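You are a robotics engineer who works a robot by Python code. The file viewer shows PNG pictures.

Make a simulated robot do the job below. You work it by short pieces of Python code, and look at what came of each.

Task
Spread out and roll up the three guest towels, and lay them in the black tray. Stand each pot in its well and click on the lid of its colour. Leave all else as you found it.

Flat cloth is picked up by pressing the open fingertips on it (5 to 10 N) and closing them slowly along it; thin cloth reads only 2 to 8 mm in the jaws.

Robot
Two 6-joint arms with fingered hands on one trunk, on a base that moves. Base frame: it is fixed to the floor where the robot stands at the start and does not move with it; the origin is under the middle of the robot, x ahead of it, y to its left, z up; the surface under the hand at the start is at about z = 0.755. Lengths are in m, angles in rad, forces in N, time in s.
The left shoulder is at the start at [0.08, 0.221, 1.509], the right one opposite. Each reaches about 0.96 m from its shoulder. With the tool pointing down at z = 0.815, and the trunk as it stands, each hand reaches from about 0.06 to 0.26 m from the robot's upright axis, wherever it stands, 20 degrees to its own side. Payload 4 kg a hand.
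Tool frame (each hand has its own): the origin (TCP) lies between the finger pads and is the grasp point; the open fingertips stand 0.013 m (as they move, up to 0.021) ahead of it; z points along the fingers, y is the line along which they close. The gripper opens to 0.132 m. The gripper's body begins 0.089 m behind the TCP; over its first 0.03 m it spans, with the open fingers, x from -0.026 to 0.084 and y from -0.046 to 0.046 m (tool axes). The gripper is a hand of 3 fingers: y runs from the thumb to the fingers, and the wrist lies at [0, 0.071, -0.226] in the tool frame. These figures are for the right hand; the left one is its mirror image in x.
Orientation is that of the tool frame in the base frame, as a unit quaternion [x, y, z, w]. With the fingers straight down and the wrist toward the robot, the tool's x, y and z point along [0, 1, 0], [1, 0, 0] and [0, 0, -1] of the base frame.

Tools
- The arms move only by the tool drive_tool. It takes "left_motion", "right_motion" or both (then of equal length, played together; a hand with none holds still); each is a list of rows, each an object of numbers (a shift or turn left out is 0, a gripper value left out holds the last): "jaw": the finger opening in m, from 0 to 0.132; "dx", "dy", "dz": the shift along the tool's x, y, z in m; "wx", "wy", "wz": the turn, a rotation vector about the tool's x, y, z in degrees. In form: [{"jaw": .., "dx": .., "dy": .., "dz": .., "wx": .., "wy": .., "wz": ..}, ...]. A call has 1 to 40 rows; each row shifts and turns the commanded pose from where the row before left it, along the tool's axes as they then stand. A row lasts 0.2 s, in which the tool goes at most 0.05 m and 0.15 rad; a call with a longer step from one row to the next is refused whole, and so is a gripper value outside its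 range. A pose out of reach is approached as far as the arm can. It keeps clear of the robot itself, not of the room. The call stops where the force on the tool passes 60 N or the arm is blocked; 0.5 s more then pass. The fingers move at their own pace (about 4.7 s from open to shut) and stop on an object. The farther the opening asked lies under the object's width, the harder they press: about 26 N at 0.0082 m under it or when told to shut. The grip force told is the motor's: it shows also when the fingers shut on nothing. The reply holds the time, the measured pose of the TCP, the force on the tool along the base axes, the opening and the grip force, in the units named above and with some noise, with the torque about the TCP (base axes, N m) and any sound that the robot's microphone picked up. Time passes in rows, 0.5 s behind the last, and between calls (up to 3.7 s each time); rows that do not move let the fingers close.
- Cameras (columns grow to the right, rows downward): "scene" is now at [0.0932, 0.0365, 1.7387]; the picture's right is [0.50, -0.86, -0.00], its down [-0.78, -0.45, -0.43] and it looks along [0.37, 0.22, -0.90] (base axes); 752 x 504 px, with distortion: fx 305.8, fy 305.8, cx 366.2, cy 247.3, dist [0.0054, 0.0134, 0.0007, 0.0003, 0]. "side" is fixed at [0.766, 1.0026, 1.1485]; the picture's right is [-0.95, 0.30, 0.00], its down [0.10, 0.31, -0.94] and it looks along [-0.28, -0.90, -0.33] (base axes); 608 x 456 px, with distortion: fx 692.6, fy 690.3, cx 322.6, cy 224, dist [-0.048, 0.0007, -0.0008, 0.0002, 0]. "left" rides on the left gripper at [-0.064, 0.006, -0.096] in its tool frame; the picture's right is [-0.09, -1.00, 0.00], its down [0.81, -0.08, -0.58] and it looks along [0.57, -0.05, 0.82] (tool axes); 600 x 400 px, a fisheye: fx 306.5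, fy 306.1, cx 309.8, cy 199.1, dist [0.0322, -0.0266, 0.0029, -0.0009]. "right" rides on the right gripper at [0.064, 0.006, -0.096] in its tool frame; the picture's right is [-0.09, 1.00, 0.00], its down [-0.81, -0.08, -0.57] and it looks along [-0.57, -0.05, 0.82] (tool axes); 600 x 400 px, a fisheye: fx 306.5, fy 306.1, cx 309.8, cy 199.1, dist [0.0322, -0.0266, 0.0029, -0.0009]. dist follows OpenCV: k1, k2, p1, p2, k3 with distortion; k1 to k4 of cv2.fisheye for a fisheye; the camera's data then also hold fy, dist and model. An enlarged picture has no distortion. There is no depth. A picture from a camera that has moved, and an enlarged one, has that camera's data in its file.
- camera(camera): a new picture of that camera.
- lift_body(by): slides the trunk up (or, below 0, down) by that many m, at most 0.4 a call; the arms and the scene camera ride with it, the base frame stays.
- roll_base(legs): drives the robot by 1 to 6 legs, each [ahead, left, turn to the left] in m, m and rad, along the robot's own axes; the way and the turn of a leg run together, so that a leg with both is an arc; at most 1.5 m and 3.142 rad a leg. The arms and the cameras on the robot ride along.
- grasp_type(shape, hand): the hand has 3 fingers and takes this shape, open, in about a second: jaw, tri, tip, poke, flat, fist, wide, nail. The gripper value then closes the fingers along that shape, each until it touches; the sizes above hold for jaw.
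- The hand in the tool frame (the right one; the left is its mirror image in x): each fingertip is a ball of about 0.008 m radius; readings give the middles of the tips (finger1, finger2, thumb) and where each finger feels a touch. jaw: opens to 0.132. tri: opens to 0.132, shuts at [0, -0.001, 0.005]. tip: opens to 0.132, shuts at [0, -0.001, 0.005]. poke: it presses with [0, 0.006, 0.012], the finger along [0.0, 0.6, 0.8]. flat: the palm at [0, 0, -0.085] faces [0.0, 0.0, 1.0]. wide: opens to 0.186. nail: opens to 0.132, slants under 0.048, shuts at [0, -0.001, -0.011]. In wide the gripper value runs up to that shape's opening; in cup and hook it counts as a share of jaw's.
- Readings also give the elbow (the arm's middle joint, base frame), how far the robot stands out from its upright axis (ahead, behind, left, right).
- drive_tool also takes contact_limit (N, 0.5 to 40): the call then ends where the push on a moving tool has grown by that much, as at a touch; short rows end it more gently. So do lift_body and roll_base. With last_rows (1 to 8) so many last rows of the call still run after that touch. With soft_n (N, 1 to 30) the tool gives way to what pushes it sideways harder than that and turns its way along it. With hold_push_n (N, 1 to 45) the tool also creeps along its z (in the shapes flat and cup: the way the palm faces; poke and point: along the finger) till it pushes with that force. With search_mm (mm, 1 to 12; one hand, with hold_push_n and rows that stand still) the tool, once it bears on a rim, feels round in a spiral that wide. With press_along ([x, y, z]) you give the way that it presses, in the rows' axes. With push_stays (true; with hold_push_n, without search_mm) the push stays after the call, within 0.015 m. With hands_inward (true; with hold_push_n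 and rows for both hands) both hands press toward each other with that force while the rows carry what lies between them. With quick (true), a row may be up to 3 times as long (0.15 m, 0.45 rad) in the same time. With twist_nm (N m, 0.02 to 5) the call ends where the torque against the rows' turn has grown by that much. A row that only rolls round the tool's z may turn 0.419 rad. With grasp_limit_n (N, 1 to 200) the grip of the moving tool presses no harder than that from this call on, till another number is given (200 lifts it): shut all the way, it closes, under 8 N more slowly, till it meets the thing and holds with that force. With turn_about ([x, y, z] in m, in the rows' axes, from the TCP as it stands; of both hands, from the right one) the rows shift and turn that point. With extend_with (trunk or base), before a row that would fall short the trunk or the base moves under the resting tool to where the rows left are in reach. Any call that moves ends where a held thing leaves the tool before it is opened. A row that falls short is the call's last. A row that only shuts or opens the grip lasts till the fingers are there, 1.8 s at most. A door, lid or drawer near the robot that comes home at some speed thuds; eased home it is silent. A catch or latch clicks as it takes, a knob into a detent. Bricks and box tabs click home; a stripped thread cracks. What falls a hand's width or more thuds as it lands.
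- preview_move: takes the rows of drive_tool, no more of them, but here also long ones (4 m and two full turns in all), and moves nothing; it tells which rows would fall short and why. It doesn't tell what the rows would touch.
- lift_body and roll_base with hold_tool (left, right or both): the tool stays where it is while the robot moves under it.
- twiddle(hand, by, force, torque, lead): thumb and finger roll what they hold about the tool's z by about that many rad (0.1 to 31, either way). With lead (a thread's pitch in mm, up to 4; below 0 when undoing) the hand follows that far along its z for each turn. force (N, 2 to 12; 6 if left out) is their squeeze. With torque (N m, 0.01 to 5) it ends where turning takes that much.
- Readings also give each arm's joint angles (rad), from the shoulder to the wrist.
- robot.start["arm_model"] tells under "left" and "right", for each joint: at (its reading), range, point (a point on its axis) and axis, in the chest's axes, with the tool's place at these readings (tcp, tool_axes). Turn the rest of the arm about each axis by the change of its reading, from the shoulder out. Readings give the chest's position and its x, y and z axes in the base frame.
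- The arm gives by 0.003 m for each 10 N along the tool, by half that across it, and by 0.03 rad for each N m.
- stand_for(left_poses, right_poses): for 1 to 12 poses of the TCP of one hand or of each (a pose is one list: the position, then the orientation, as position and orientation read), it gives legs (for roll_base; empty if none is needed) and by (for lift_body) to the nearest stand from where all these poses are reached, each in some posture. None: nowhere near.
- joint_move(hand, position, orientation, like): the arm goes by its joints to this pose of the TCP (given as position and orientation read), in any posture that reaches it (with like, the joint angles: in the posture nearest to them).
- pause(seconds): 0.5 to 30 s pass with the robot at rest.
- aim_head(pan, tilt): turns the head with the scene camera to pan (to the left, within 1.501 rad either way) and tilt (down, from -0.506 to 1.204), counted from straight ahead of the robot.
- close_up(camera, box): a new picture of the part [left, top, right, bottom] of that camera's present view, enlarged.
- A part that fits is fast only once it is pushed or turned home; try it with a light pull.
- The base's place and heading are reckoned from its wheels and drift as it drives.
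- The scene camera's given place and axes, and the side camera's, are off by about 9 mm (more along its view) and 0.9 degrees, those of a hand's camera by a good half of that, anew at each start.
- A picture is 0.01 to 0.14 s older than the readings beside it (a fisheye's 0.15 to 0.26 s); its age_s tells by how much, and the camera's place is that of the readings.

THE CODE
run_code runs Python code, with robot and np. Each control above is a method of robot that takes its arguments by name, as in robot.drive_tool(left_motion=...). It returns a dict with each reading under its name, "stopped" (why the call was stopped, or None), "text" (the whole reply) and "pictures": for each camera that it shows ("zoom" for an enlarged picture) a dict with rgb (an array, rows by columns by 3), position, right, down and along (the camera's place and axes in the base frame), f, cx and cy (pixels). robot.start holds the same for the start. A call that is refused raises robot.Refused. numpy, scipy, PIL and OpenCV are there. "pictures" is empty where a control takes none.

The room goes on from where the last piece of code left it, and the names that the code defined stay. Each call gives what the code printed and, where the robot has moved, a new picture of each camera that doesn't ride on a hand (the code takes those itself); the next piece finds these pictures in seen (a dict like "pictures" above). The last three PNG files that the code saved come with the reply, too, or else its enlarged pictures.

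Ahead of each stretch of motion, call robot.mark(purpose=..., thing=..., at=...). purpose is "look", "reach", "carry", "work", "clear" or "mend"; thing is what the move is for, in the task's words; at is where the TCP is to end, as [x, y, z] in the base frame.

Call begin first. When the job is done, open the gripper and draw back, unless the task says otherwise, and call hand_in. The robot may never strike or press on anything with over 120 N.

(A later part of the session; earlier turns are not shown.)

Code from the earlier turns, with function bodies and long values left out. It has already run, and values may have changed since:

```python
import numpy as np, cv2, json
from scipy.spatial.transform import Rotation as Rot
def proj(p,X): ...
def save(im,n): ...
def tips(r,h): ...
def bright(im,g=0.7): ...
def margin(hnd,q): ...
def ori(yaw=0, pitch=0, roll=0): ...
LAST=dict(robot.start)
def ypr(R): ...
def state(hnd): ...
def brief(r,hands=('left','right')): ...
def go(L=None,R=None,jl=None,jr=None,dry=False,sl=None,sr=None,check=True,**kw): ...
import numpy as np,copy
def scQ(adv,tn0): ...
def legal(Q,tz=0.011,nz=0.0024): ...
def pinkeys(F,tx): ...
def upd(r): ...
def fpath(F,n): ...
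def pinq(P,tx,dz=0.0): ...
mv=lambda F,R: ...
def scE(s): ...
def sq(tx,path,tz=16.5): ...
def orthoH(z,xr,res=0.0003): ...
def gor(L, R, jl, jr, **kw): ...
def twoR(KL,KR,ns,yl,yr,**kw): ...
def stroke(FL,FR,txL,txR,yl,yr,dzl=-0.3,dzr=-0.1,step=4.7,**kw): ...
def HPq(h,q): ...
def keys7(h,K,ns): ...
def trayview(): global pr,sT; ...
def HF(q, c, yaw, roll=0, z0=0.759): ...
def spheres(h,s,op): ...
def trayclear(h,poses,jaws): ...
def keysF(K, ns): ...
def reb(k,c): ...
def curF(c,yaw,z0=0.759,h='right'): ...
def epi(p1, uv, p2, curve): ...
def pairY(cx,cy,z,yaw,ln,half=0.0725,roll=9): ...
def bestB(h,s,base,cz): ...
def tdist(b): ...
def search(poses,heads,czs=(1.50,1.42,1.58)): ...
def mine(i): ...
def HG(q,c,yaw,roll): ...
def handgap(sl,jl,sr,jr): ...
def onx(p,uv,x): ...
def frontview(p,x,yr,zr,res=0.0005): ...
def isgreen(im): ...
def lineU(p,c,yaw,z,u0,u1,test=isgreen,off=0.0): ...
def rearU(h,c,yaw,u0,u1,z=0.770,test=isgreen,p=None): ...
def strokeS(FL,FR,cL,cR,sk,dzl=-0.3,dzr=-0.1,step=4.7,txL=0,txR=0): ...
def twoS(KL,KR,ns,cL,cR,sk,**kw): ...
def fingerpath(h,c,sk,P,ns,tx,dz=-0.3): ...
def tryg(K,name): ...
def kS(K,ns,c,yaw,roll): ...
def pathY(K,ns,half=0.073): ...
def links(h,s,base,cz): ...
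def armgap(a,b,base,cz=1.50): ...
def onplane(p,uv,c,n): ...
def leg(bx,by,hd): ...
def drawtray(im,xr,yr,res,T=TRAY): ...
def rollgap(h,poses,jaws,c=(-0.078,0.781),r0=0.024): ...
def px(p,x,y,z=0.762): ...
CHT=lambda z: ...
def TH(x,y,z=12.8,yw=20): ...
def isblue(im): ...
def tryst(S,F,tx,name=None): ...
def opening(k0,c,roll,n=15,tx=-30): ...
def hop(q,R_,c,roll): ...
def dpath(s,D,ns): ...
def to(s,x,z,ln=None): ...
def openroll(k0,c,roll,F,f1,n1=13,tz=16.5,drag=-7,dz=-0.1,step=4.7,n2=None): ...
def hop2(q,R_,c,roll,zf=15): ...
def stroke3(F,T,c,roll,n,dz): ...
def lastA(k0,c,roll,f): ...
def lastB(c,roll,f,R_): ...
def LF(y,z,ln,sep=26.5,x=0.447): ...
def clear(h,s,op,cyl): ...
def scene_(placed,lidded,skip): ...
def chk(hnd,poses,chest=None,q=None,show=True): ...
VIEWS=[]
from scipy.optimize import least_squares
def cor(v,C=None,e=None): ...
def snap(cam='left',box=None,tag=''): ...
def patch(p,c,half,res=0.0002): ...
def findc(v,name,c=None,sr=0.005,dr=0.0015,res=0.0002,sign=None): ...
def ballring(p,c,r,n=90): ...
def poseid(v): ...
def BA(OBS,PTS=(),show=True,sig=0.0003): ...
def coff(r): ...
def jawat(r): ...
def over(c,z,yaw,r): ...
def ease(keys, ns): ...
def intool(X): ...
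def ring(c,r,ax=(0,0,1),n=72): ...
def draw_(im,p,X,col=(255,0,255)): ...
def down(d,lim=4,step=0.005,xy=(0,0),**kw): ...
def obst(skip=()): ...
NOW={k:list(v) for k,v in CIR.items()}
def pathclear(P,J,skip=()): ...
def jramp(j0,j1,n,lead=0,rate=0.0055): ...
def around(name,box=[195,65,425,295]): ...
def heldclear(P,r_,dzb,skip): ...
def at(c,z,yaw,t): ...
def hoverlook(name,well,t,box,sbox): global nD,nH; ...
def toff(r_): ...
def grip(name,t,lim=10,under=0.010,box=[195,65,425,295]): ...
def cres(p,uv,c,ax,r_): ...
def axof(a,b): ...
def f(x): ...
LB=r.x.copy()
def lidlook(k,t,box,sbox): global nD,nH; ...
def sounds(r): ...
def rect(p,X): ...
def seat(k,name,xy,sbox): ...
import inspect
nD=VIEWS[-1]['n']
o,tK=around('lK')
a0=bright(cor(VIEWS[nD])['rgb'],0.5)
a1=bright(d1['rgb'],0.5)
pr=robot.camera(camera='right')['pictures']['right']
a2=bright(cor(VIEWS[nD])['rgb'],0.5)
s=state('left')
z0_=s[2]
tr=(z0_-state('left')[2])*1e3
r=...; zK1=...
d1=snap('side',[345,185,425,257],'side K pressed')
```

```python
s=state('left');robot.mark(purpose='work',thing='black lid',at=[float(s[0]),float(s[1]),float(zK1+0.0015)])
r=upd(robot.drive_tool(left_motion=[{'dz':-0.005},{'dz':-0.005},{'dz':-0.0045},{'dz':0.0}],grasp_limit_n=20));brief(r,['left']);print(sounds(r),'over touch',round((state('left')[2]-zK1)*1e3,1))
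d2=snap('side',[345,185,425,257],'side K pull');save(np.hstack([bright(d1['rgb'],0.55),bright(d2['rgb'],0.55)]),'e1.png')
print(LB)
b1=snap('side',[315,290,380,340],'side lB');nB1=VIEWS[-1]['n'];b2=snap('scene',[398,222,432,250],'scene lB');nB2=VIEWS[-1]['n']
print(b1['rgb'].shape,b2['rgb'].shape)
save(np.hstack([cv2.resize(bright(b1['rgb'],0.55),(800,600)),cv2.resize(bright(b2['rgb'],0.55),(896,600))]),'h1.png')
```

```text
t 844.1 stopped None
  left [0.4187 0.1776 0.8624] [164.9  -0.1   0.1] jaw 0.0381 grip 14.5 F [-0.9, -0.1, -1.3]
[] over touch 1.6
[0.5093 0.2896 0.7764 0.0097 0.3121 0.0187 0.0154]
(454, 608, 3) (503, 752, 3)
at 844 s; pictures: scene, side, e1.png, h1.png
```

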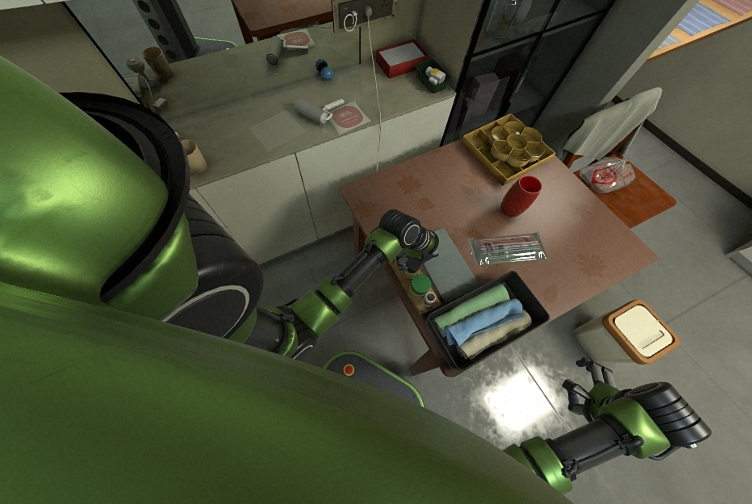

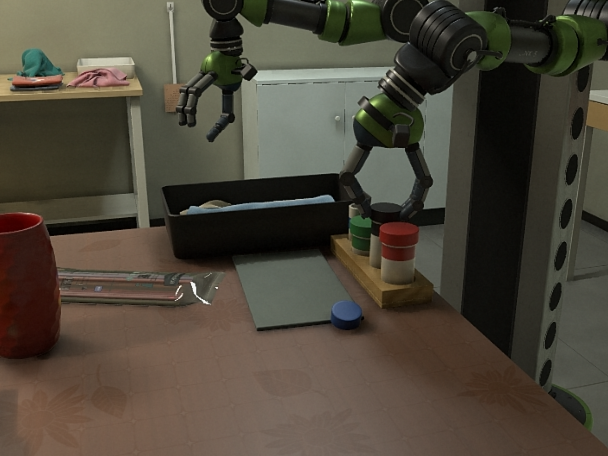

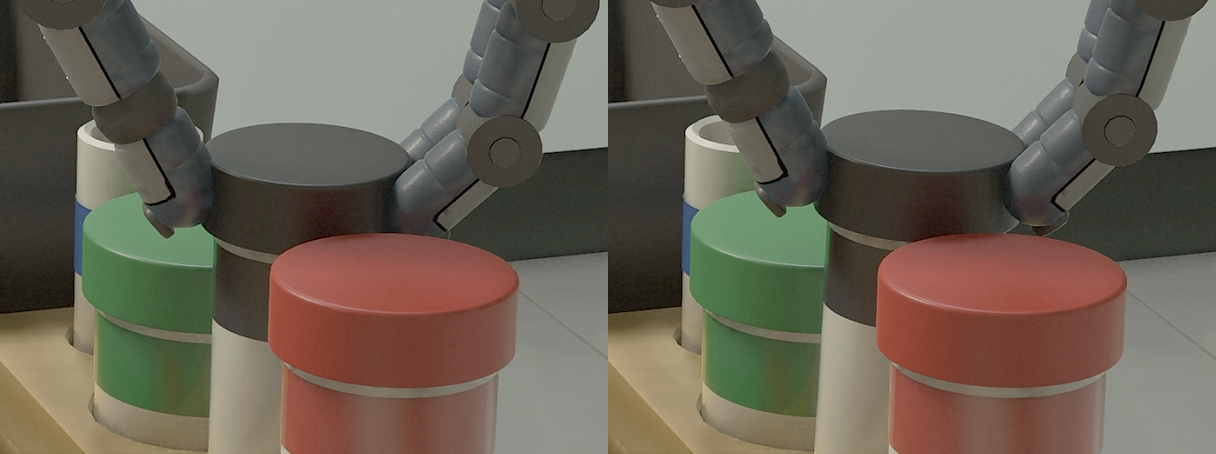

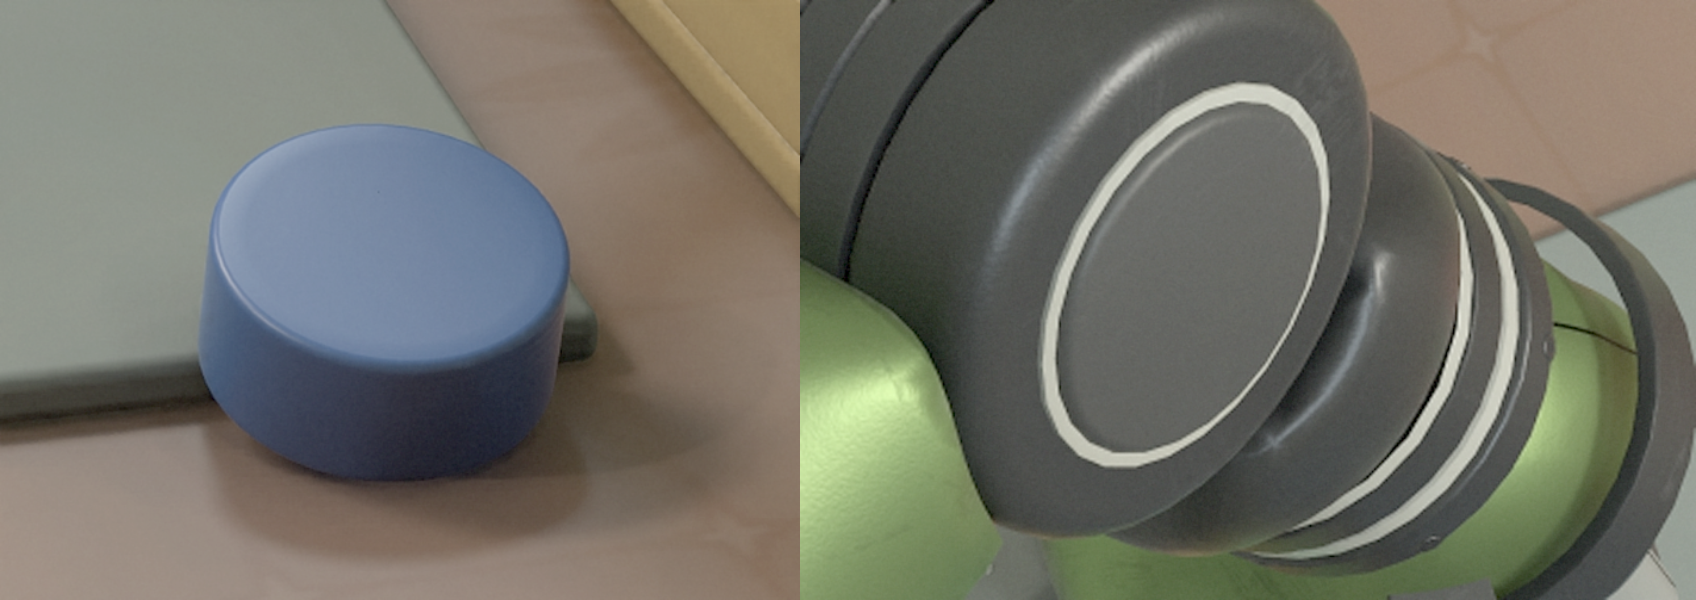

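```python
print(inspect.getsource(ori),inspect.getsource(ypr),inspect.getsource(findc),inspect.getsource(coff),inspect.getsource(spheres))
def lidrings(L):
    ax=np.array([L[3],L[4],1.]);ax/=np.linalg.norm(ax);return ring(L[:3],L[5],ax,n=60),ring(np.array(L[:3])-ax*L[6],L[5],ax,n=60)
p=cor(VIEWS[nB1]);im=bright(p['rgb'],0.55).copy()
for X in lidrings(LB):draw_(im,p,X)
save(cv2.resize(im,None,fx=2,fy=2,interpolation=cv2.INTER_CUBIC),'e1.png')
```

```text
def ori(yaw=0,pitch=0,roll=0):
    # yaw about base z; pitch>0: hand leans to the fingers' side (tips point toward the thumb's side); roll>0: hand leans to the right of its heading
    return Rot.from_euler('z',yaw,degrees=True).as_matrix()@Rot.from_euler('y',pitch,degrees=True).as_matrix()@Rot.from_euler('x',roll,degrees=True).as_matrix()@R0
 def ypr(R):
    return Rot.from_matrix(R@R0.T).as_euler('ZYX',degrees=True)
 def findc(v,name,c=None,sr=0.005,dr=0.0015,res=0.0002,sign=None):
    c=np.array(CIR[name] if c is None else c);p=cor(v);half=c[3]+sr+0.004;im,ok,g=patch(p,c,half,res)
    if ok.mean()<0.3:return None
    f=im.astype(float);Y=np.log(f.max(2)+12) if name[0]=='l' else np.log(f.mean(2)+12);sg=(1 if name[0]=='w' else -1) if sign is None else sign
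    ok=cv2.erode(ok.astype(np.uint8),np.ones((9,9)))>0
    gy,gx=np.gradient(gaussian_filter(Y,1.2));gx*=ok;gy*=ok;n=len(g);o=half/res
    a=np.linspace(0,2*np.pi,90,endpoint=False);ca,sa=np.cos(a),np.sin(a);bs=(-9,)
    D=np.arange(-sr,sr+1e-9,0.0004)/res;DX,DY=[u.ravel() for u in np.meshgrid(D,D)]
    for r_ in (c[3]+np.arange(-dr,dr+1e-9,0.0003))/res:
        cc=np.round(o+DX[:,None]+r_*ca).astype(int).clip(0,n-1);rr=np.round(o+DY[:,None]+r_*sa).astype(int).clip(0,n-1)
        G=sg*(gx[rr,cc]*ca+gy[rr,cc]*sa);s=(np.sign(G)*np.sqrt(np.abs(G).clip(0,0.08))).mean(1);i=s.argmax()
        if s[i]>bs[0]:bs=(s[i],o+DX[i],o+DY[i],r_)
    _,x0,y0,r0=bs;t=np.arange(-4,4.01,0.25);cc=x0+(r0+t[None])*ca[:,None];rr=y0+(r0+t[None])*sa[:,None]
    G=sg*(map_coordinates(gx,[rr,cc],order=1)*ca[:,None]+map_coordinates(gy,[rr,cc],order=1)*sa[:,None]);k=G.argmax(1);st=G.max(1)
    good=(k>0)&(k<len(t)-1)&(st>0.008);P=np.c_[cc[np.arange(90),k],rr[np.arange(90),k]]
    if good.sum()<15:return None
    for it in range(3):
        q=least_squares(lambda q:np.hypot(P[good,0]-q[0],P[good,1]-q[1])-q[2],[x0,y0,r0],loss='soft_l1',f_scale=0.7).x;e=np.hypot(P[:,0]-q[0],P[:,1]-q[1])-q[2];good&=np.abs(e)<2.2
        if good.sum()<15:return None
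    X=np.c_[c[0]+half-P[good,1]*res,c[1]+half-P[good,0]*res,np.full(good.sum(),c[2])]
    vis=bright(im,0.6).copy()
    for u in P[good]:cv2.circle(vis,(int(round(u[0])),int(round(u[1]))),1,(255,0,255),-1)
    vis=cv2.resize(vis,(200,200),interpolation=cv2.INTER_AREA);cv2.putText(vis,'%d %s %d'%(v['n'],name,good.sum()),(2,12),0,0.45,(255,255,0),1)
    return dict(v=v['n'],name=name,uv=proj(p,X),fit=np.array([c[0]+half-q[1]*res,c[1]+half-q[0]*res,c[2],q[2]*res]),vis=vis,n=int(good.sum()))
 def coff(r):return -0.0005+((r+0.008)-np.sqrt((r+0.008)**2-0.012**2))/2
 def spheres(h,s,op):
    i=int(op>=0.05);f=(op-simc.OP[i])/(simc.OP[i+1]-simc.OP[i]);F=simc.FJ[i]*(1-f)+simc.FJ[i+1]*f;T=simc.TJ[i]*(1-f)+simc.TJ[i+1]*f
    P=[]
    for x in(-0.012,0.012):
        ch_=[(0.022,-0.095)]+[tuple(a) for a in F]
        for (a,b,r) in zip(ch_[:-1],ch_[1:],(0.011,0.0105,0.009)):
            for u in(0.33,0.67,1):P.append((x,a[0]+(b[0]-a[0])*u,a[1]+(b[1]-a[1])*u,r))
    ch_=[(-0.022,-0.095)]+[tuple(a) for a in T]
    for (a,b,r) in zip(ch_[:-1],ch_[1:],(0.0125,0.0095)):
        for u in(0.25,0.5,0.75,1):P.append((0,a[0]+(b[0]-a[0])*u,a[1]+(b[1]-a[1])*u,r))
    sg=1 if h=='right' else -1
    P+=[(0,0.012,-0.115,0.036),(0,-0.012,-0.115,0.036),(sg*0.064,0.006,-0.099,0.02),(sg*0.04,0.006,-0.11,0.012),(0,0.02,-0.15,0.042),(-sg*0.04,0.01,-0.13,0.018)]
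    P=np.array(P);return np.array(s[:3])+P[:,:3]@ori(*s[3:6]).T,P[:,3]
at 844 s; pictures: e1.png
```

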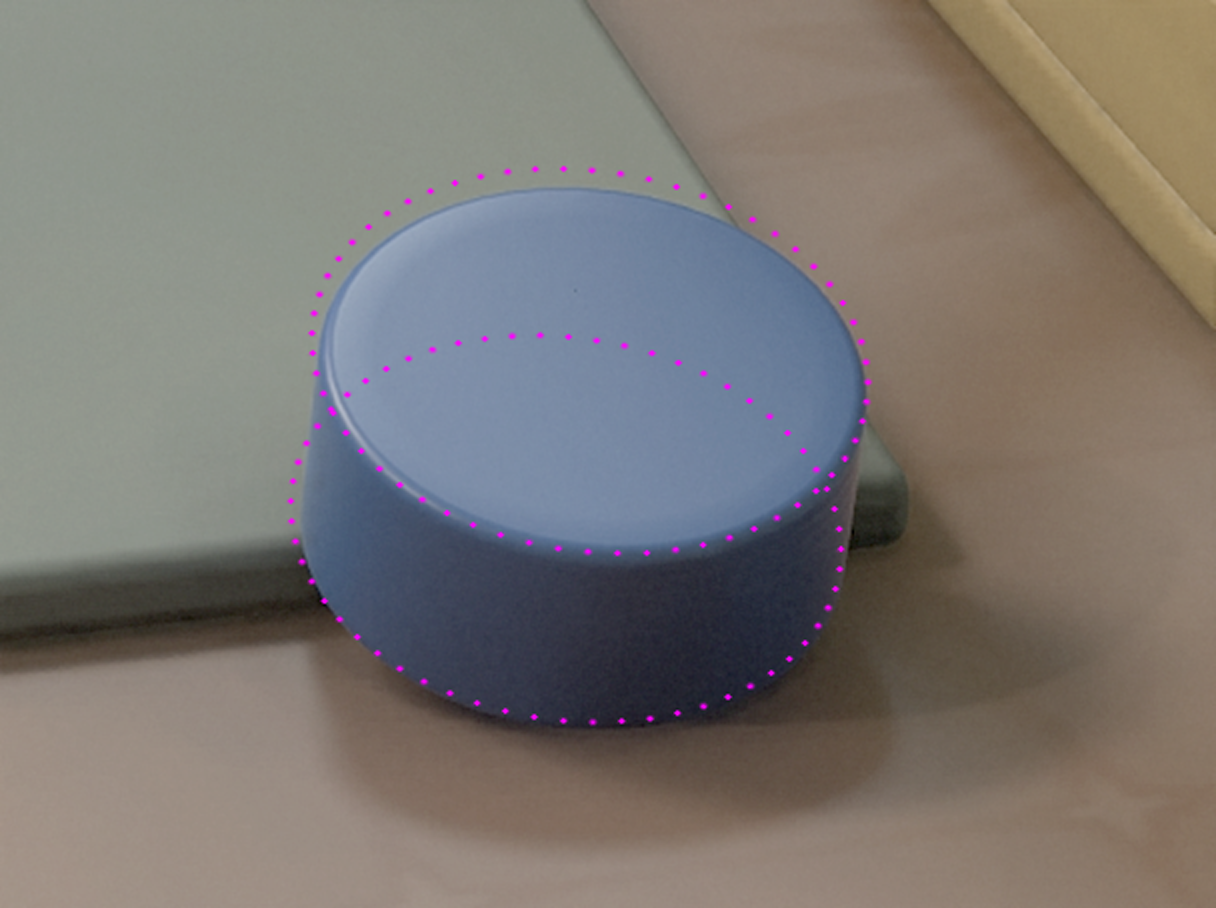

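```python
from scipy.spatial import ConvexHull
def lidpts(L,fil=0.001):
    ax=np.array([L[3],L[4],1.]);ax/=np.linalg.norm(ax);c=np.array(L[:3])
    X=[ring(c-ax*fil*(1-np.cos(a)),L[5]-fil*(1-np.sin(a)),ax,n=120) for a in np.linspace(0,np.pi/2,5)]
    X.append(ring(c-ax*L[6],L[5],ax,n=120));return np.vstack(X)
def sd(p,L,uv):
    H=ConvexHull(proj(p,lidpts(L)));return (uv@H.equations[:,:2].T+H.equations[:,2]).max(1)
def bluecont(p,thr=0.0):
    f=cv2.GaussianBlur(p['rgb'].astype(np.float32),(0,0),1.0);b=(f[...,2]-0.5*(f[...,0]+f[...,1]))/(f.mean(2)+15)
    m=(b>thr).astype(np.uint8);m=cv2.morphologyEx(m,cv2.MORPH_OPEN,np.ones((5,5)));cs,_=cv2.findContours(m,cv2.RETR_EXTERNAL,cv2.CHAIN_APPROX_NONE)
    return max(cs,key=cv2.contourArea)[:,0].astype(float),b
p=cor(VIEWS[nB1]);uv,b=bluecont(p,0.12);print(np.round([b[180,300],b[330,300],b[400,300],b[60,200]],2))
for r_,h_ in((0.018,0.015),(0.018,0.016),(0.0183,0.016),(0.018,0.017)):
    def res(q):
        L=np.r_[q,r_,h_];return np.r_[sd(p,L,uv[::4]),(lidpts(L)[:,2].min()-0.7555)*2e4]
    so=least_squares(res,LB[:5],x_scale=[1e-3]*3+[0.02]*2,loss='soft_l1');print(r_,h_,np.round(so.x,4),'tilt',np.degrees(np.arctan(so.x[3:5])).round(1),'rms',np.sqrt(np.mean(so.fun**2)).round(2))
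    if (r_,h_)==(0.018,0.016):LB2=np.r_[so.x,r_,h_]
im=bright(p['rgb'],0.55).copy()
for u in uv[::3].astype(int):im[u[1],u[0]]=(255,255,0)
L=LB2.copy();L[5]-=0.0003
for X in lidrings(L):draw_(im,p,X)
save(cv2.resize(im,None,fx=2,fy=2,interpolation=cv2.INTER_CUBIC),'e1.png')
```

```text
[ 0.39  0.23 -0.3  -0.07]
0.018 0.015 [0.5109 0.294  0.7776 0.0364 0.3652] tilt [ 2.1 20.1] rms 3.25
0.018 0.016 [0.5098 0.2912 0.7767 0.0181 0.3198] tilt [ 1.  17.7] rms 1.93
0.0183 0.016 [0.5091 0.2895 0.776  0.0108 0.292 ] tilt [ 0.6 16.3] rms 1.67
0.018 0.017 [ 0.5092  0.2898  0.7767 -0.0025  0.2709] tilt [-0.1 15.2] rms 1.5
at 844 s; pictures: e1.png
```

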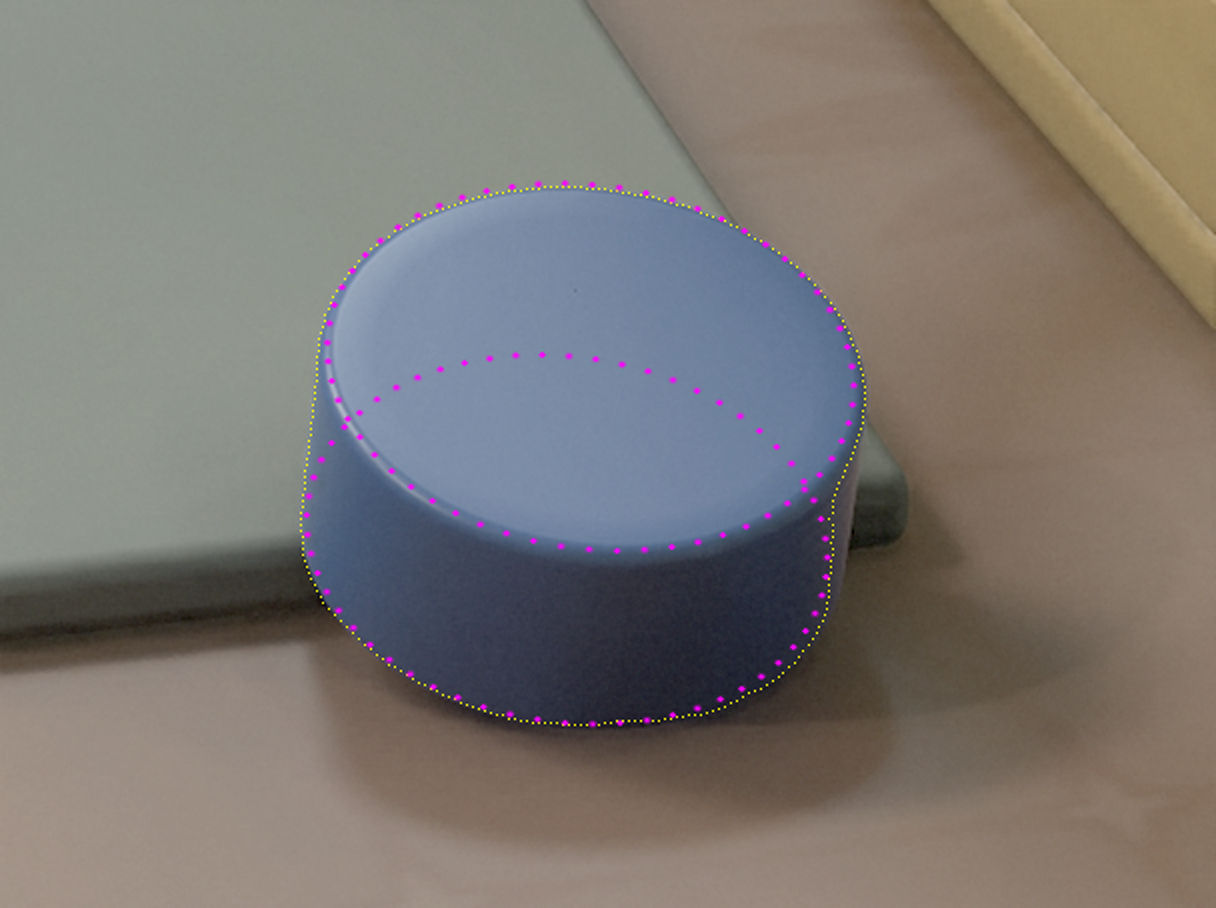

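```python
NOW['lK']=[0.4175,0.1755,0.8615,0.022]
rB=0.018;LB=np.array([0.5093,0.290,0.7763,0.008,0.296,0.0181,0.016]);print(jawat(rB),toff(rB))
def lidpose(L,yaw,up=0,t=None):
    ax=np.array([L[3],L[4],1.]);ax/=np.linalg.norm(ax);w=np.cross([0,0,1],ax);R=Rot.from_rotvec(w/np.linalg.norm(w)*np.arcsin(np.linalg.norm(w))).as_matrix()@ori(yaw,0,0)
    t=toff(L[5]) if t is None else t
    return np.r_[np.array(L[:3])+ax*up-R@t,ypr(R)]
for yaw in(150,160,165,170,180):
    e=lidpose(LB,yaw,0.0);print(yaw,np.round(e,4),clear('left',e,0.045,obst(('lB',))),end=' ');chk('left',[e])
    C,rr=spheres('left',e,0.045);print('   lowest',np.round(np.sort(C[:,2]-rr)[:3],4))
for yaw in(160,165,170,175,180):
    e=at(NOW['pB'],0.8333+0.003,yaw,toff(rB));print(yaw,[clear('left',e,j,obst(('lB','pB'))) for j in(0.03,0.04)],end=' ');chk('left',[e])
```

```text
0.032565125189341584 [0.0015 0.0016 0.    ]
150 [  0.5114   0.2905   0.7761 150.9969   7.774   14.5927] (33, 'rack') left out of reach at 0 [  0.511   0.29    0.776 150.997   7.774  14.593]
   lowest [0.7552 0.7596 0.7612]
160 [  0.5113   0.2908   0.776  160.7108   5.1558  15.6893] (28, 'rack') left margin,row,joint (0.34, 0, 2) max step 1.36 end q [ 0.02  0.65  0.37  0.99 -0.98  1.71]
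   lowest [0.7563 0.7609 0.7627]
165 [  0.5112   0.291    0.776  165.5346   3.787   16.0656] (25, 'rack') left margin,row,joint (0.45, 0, 2) max step 1.24 end q [ 0.02  0.59  0.49  0.95 -0.96  1.84]
   lowest [0.7569 0.7616 0.7635]
170 [  0.5111   0.2912   0.7759 170.3431   2.3917  16.3249] (22, 'rack') left margin,row,joint (0.53, 0, 2) max step 1.16 end q [ 0.01  0.55  0.57  0.9  -0.92  1.97]
   lowest [0.7575 0.7624 0.7639]
180 [  0.5109   0.2914   0.7759 179.9363  -0.4395  16.4888] (16, 'rack') left margin,row,joint (0.64, 0, 2) max step 1.06 end q [-0.01  0.5   0.67  0.8  -0.85  2.21]
   lowest [0.7589 0.7623 0.764 ]
160 [(-4, 'lG'), (-3, 'lG')] left margin,row,joint (0.38, 0, 5) max step 0.28 end q [-0.52 -0.11  1.7   0.33 -0.96  2.62]
165 [(-2, 'lG'), (-1, 'lG')] left margin,row,joint (0.26, 0, 5) max step 0.30 end q [-0.54 -0.12  1.7   0.26 -0.93  2.74]
170 [(-1, 'lG'), (1, 'lG')] left margin,row,joint (0.13, 0, 5) max step 0.43 end q [-0.56 -0.12  1.71  0.18 -0.91  2.87]
175 [(1, 'lG'), (4, 'lG')] left margin,row,joint (-0.0, 0, 5) max step 0.56 end q [-0.58 -0.13  1.71  0.09 -0.89  3.  ]
180 [(3, 'lG'), (6, 'lG')] left margin,row,joint (-0.14, 0, 5) max step 0.70 end q [-0.59 -0.13  1.71  0.   -0.89  3.14]
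at 844 s; pictures: none, as the robot has not moved
```

```python
def leanR(yaw,lx,ly):
    ax=np.array([np.tan(np.radians(lx)),np.tan(np.radians(ly)),1.]);ax/=np.linalg.norm(ax);w=np.cross([0,0,1],ax);n=np.linalg.norm(w)
    return (Rot.from_rotvec(w/n*np.arcsin(n)).as_matrix() if n>1e-9 else np.eye(3))@ori(yaw,0,0)
import io,contextlib
def marg(e):
    with contextlib.redirect_stdout(io.StringIO()):q=chk('left',[e],show=False)
    return None if q is None else (round(float(margin('left',q).min()),2),int(margin('left',q).argmin()))
for lx,ly in((0,0),(3,0),(6,0),(0,-6),(3,-6),(0,6),(-5,0)):
    out=[]
    for yaw in(170,174,178):
        R=leanR(yaw,lx,ly);e=np.r_[0.4173+0.002,0.0705,0.833,ypr(R)];out.append((yaw,marg(e)))
    print(lx,ly,out)
print(robot.start['arm_model']['left'])
```

```text
0 0 [(170, (0.13, 5)), (174, (0.02, 5)), (178, (-0.09, 5))]
3 0 [(170, (0.11, 5)), (174, (0.01, 5)), (178, (-0.09, 5))]
6 0 [(170, (0.1, 5)), (174, (0.01, 5)), (178, (-0.09, 5))]
0 -6 [(170, (0.04, 5)), (174, (-0.07, 5)), (178, (-0.1, 5))]
3 -6 [(170, (0.04, 5)), (174, (-0.07, 5)), (178, (-0.11, 5))]
0 6 [(170, (0.22, 5)), (174, (0.11, 5)), (178, (0.0, 5))]
-5 0 [(170, (0.16, 5)), (174, (0.04, 5)), (178, (-0.08, 5))]
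{'at': [0.71297, 0.57125, 0.0, 0.86062, -0.46932, -1.95459, -0.77213], 'range': [[-1.8675, 1.8675], [-1.15192, 2.16421], [0.0, 0.0], [0.03491, 2.56563], [-2.86234, 2.86234], [-2.00713, 2.00713], [-3.00197, 3.00197]], 'point': [[0.0752, 0.2183, 0.1043], [0.0755, 0.2185, 0.0007], [0.1218, 0.2584, -0.0937], [0.2539, 0.3724, -0.2934], [0.332, 0.44, -0.3458], [0.5063, 0.5907, -0.3773], [0.4616, 0.5908, -0.4311]], 'axis': [[-0.003, -0.0016, 1.0], [0.6541, -0.7564, 0.0008], [0.0, 0.0, 0.0], [0.6541, -0.7564, 0.0008], [-0.7495, -0.648, 0.1352], [0.5373, -0.7149, -0.4475], [0.6391, -0.001, 0.7691]], 'slides': [False, False, False, False, False, False, False], 'tcp': [0.4367, 0.5911, -0.6032], 'tool_axes': [[-0.0011, 1.0, 0.0022], [1.0, 0.0011, 0.0048], [0.0048, 0.0022, -1.0]]}
at 844 s; pictures: none, as the robot has not moved
```

```python
s=state('left');s1=s+np.array([0,0,-0.0028,0,0,0]);jB=jawat(rB)+0.009
tB0=np.array([-0.001,0.0016,0]);e0=lidpose(LB,174,0.0008,tB0);e=lidpose(LB,174,0.025,tB0);e2=lidpose(LB,174,0.055,tB0)
keys=[s1,s1+np.array([0.001,0,0.026,0,0,0]),np.r_[0.460,0.215,0.893,168,0.5,4],np.r_[0.500,0.280,0.868,172,1,12],e2,e]
Pm=ease(keys,[2,2,2,2,2]);Jm=[0.047,0.047,0.047]+[jB]*(len(Pm)-3)
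print([clear('left',p,j,obst()) for p,j in zip(Pm,Jm)],jB,e0)
go([s1]+Pm+[Pm[-1],e0],None,None,None,dry=True)
```

```text
[(4, 'lK'), (11, 'lK'), (14, 'lK'), (20, 'lK'), (22, 'lR'), (35, 'lR'), (45, 'lR'), (32, 'lB'), (14, 'lB'), (5, 'lB')] 0.041565125189341585 [  0.5108   0.2891   0.7774 174.1825   1.2628  16.4474]
left margin,row,joint (0.53, 3, 5) max step 0.21 end q [-0.    0.51  0.64  0.86 -0.9   2.08]
13 rows; every row is in reach
left fingertips at the last pose, as now bent (base frame): [[0.488, 0.302, 0.769], [0.482, 0.279, 0.776], [0.537, 0.286, 0.776]]
at 844 s; pictures: scene, side
```

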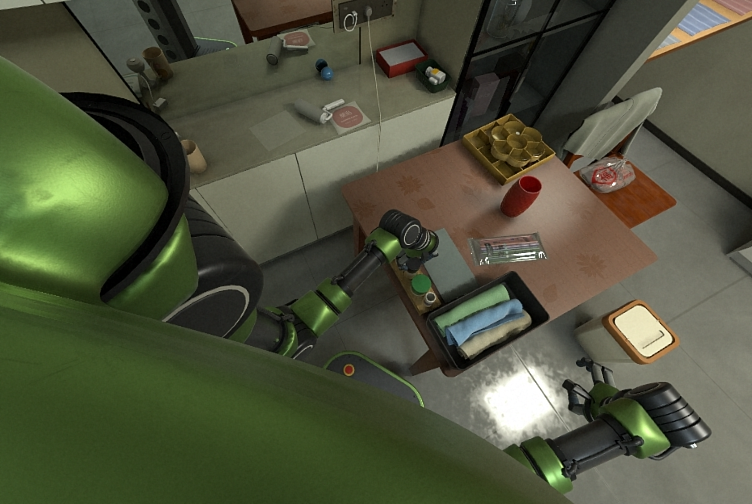

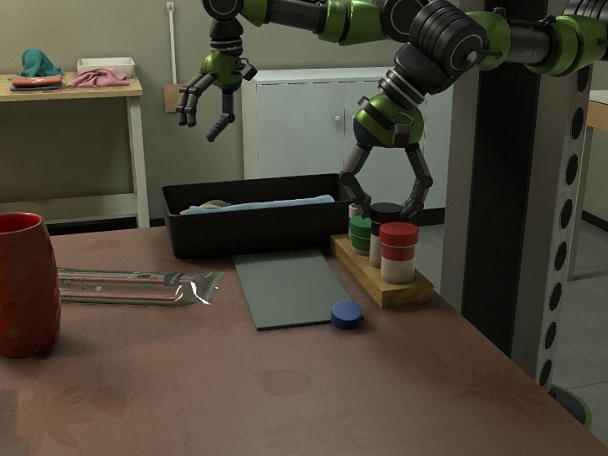

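```python
robot.mark(purpose='clear',thing='black lid',at=[float(s1[0]),float(s1[1]),float(s1[2])])
r=upd(robot.drive_tool(left_motion=[{'dz':0.0028},{'jaw':0.048}]));brief(r,['left']);print(sounds(r))
assert r['left_grip_width']>0.045
robot.mark(purpose='reach',thing='blue lid',at=[float(x) for x in e0[:3]])
Jm=[0.048,0.048,0.048]+[jB]*(len(Pm)-3)
r=gor(Pm+[Pm[-1]],None,Jm+[jB],None);print(sounds(r))
h=snap('left',[195,65,425,295],'lB above');nH=VIEWS[-1]['n'];d=snap('side',[305,270,395,345],'side lB above');nD=VIEWS[-1]['n']
ims=[]
for n in(nH,nD):
    p=cor(VIEWS[n]);im=bright(p['rgb'],0.6).copy()
    for X in lidrings(LB):draw_(im,p,X)
    ims.append(cv2.resize(im,None,fx=780/im.shape[0],fy=780/im.shape[0],interpolation=cv2.INTER_CUBIC))
save(np.hstack(ims),'h1.png')
```

```text
t 845.2 stopped None
  left [0.4189 0.1781 0.8601] [164.9   0.    0.2] jaw 0.0462 grip 0.2 F [-0.3, -0.4, 0.5]
[]
t 847.7 stopped None
  left [0.5107 0.2964 0.8008] [174.2   1.2  16.4] jaw 0.0415 grip 0.1 F [-0.3, 0.1, -0.5]
[]
at 848 s; pictures: scene, side, h1.png
```

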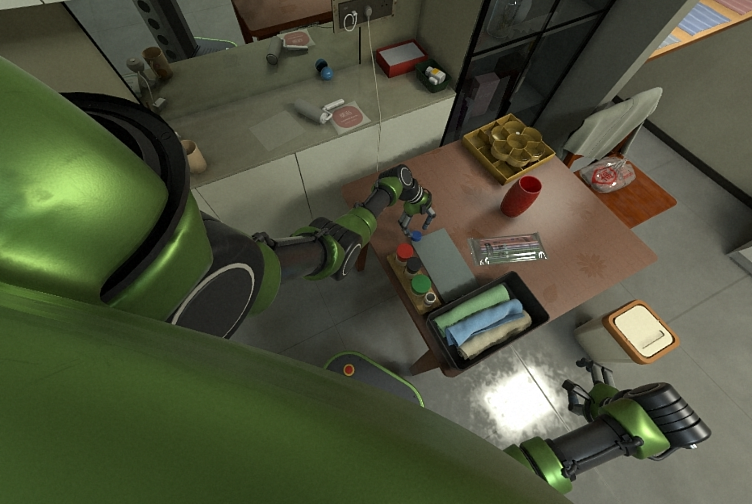

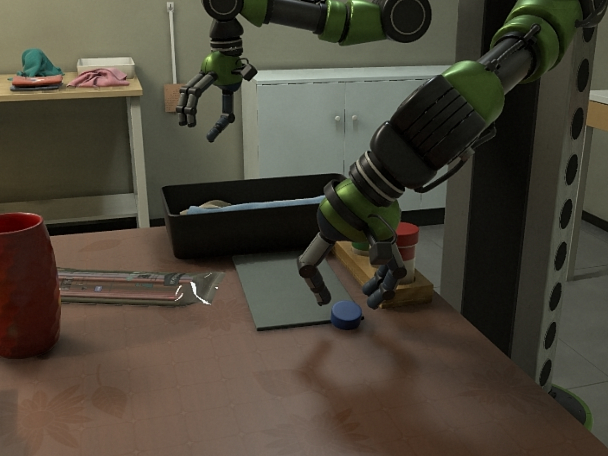

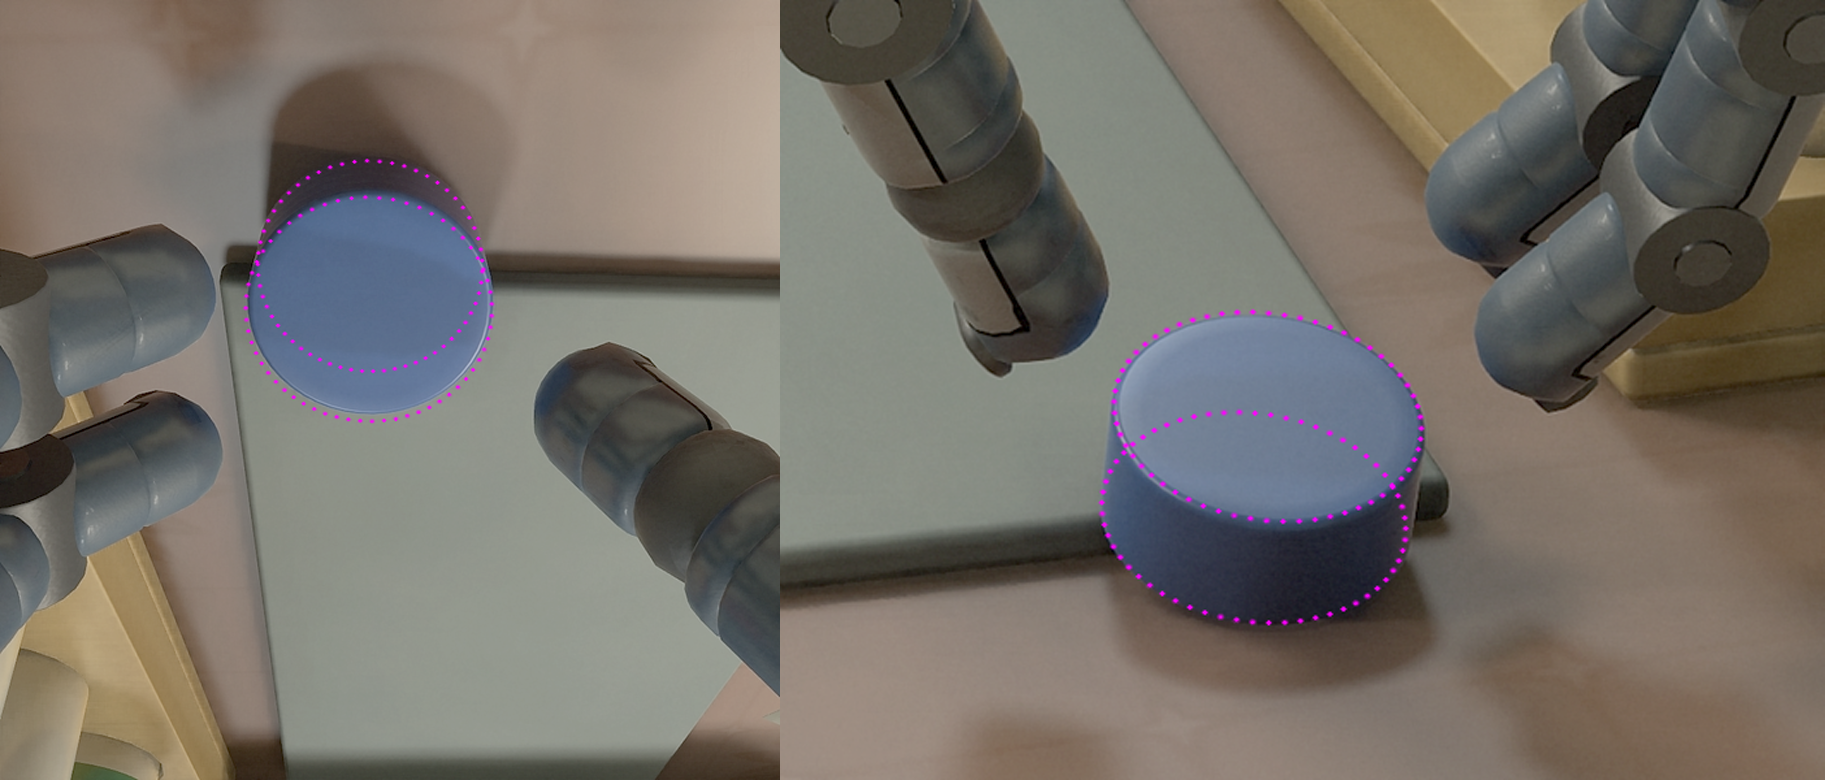

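```python
rows=[{'dz':0.008,'dx':-0.0004},{'dz':0.008},{'dz':0.005},{'dz':0.0033},{'dz':0.0}]
r=upd(robot.drive_tool(left_motion=rows,contact_limit=4));brief(r,['left']);print(sounds(r),r.get('left_touch'),np.round(tips(r,'left'),4))
def lookB(L,tag,sbox=[305,270,395,345]):
    global nH,nD
    snap('left',[195,65,425,295],tag);nH=VIEWS[-1]['n'];snap('side',sbox,'side '+tag);nD=VIEWS[-1]['n'];ims=[]
    for n in(nH,nD):
        p=cor(VIEWS[n]);im=bright(p['rgb'],0.6).copy()
        for X in lidrings(L):draw_(im,p,X)
        ims.append(cv2.resize(im,None,fx=780/im.shape[0],fy=780/im.shape[0],interpolation=cv2.INTER_CUBIC))
    save(np.hstack(ims),'h1.png')
LB[1]+=0.0007;lookB(LB,'lB around');print(np.round(intool(LB[:3])*1e3,1))
```

```text
t 849.2 stopped None
  left [0.5116 0.2896 0.7769] [174.2   1.2  16.4] jaw 0.0415 grip 0.1 F [0.7, -0.5, -0.6]
[] None [[0.4845 0.3028 0.7683]
 [0.4825 0.2797 0.7749]
 [0.5414 0.2854 0.7736]]
[-1.   2.4  0.3]
at 849 s; pictures: scene, side, h1.png
```

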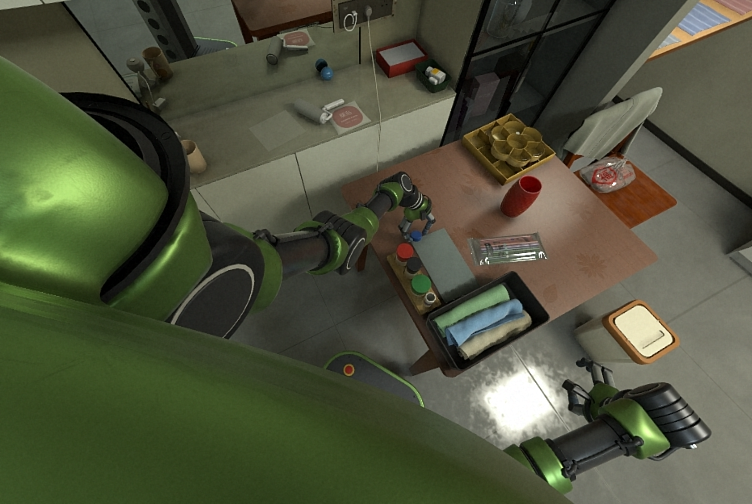

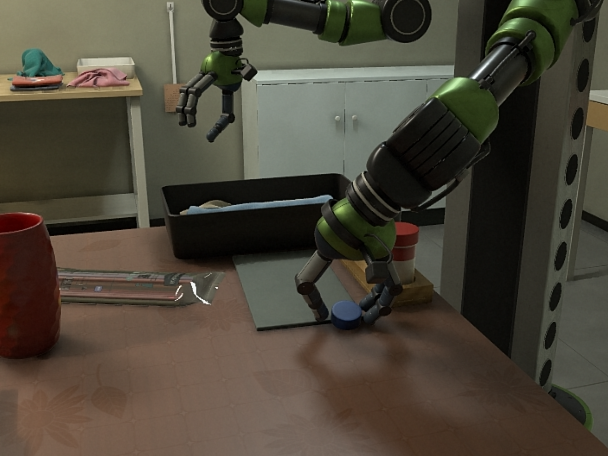

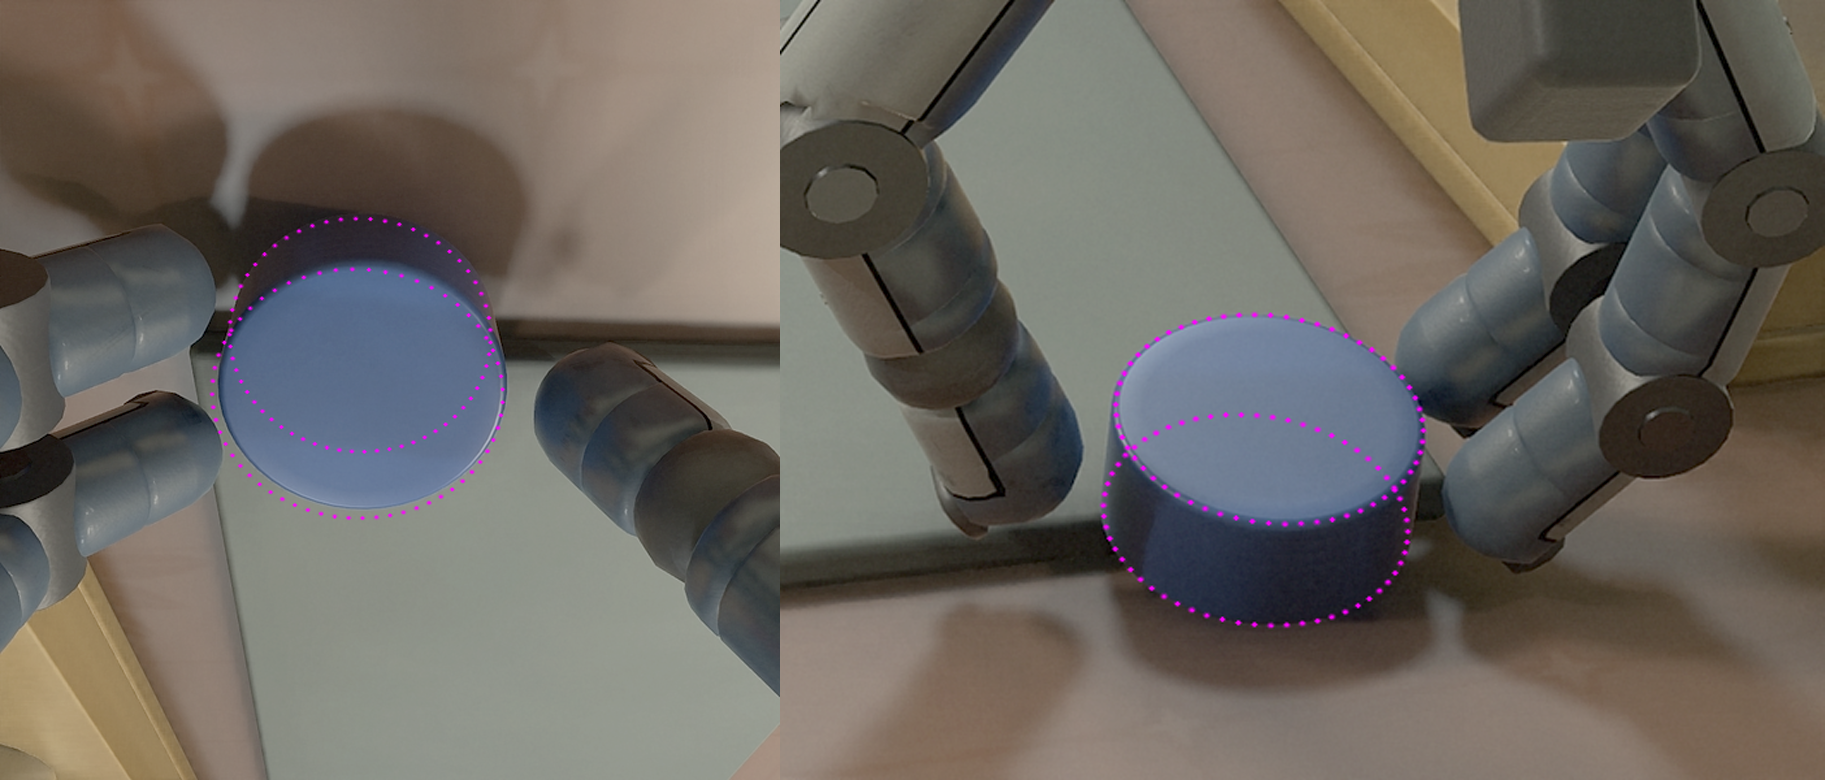

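```python
r=upd(robot.drive_tool(left_motion=[{'dz':0.0007,'jaw':0.036},{'jaw':jawat(rB)-0.012},{'dz':0.0}],grasp_limit_n=20));brief(r,['left']);print(sounds(r),r['left_fingertips'],r.get('left_touch'))
lookB(LB,'lB gripped');print(np.round(intool(LB[:3])*1e3,1))
```

```text
t 851.0 stopped None
  left [0.511  0.2895 0.7759] [174.2   1.2  16.4] jaw 0.0325 grip 16.6 F [0.2, -0.3, -0.8]
[] [[-0.0124, 0.0235, 0.005], [0.0126, 0.0215, 0.0038], [-0.0008, -0.0234, 0.0031]] [[-0.0096, 0.0178, 0.0035], [0.0087, 0.0168, 0.0027], [0.0003, -0.0159, 0.0019]]
[-0.9  1.8 -0.7]
at 851 s; pictures: scene, side, h1.png
```

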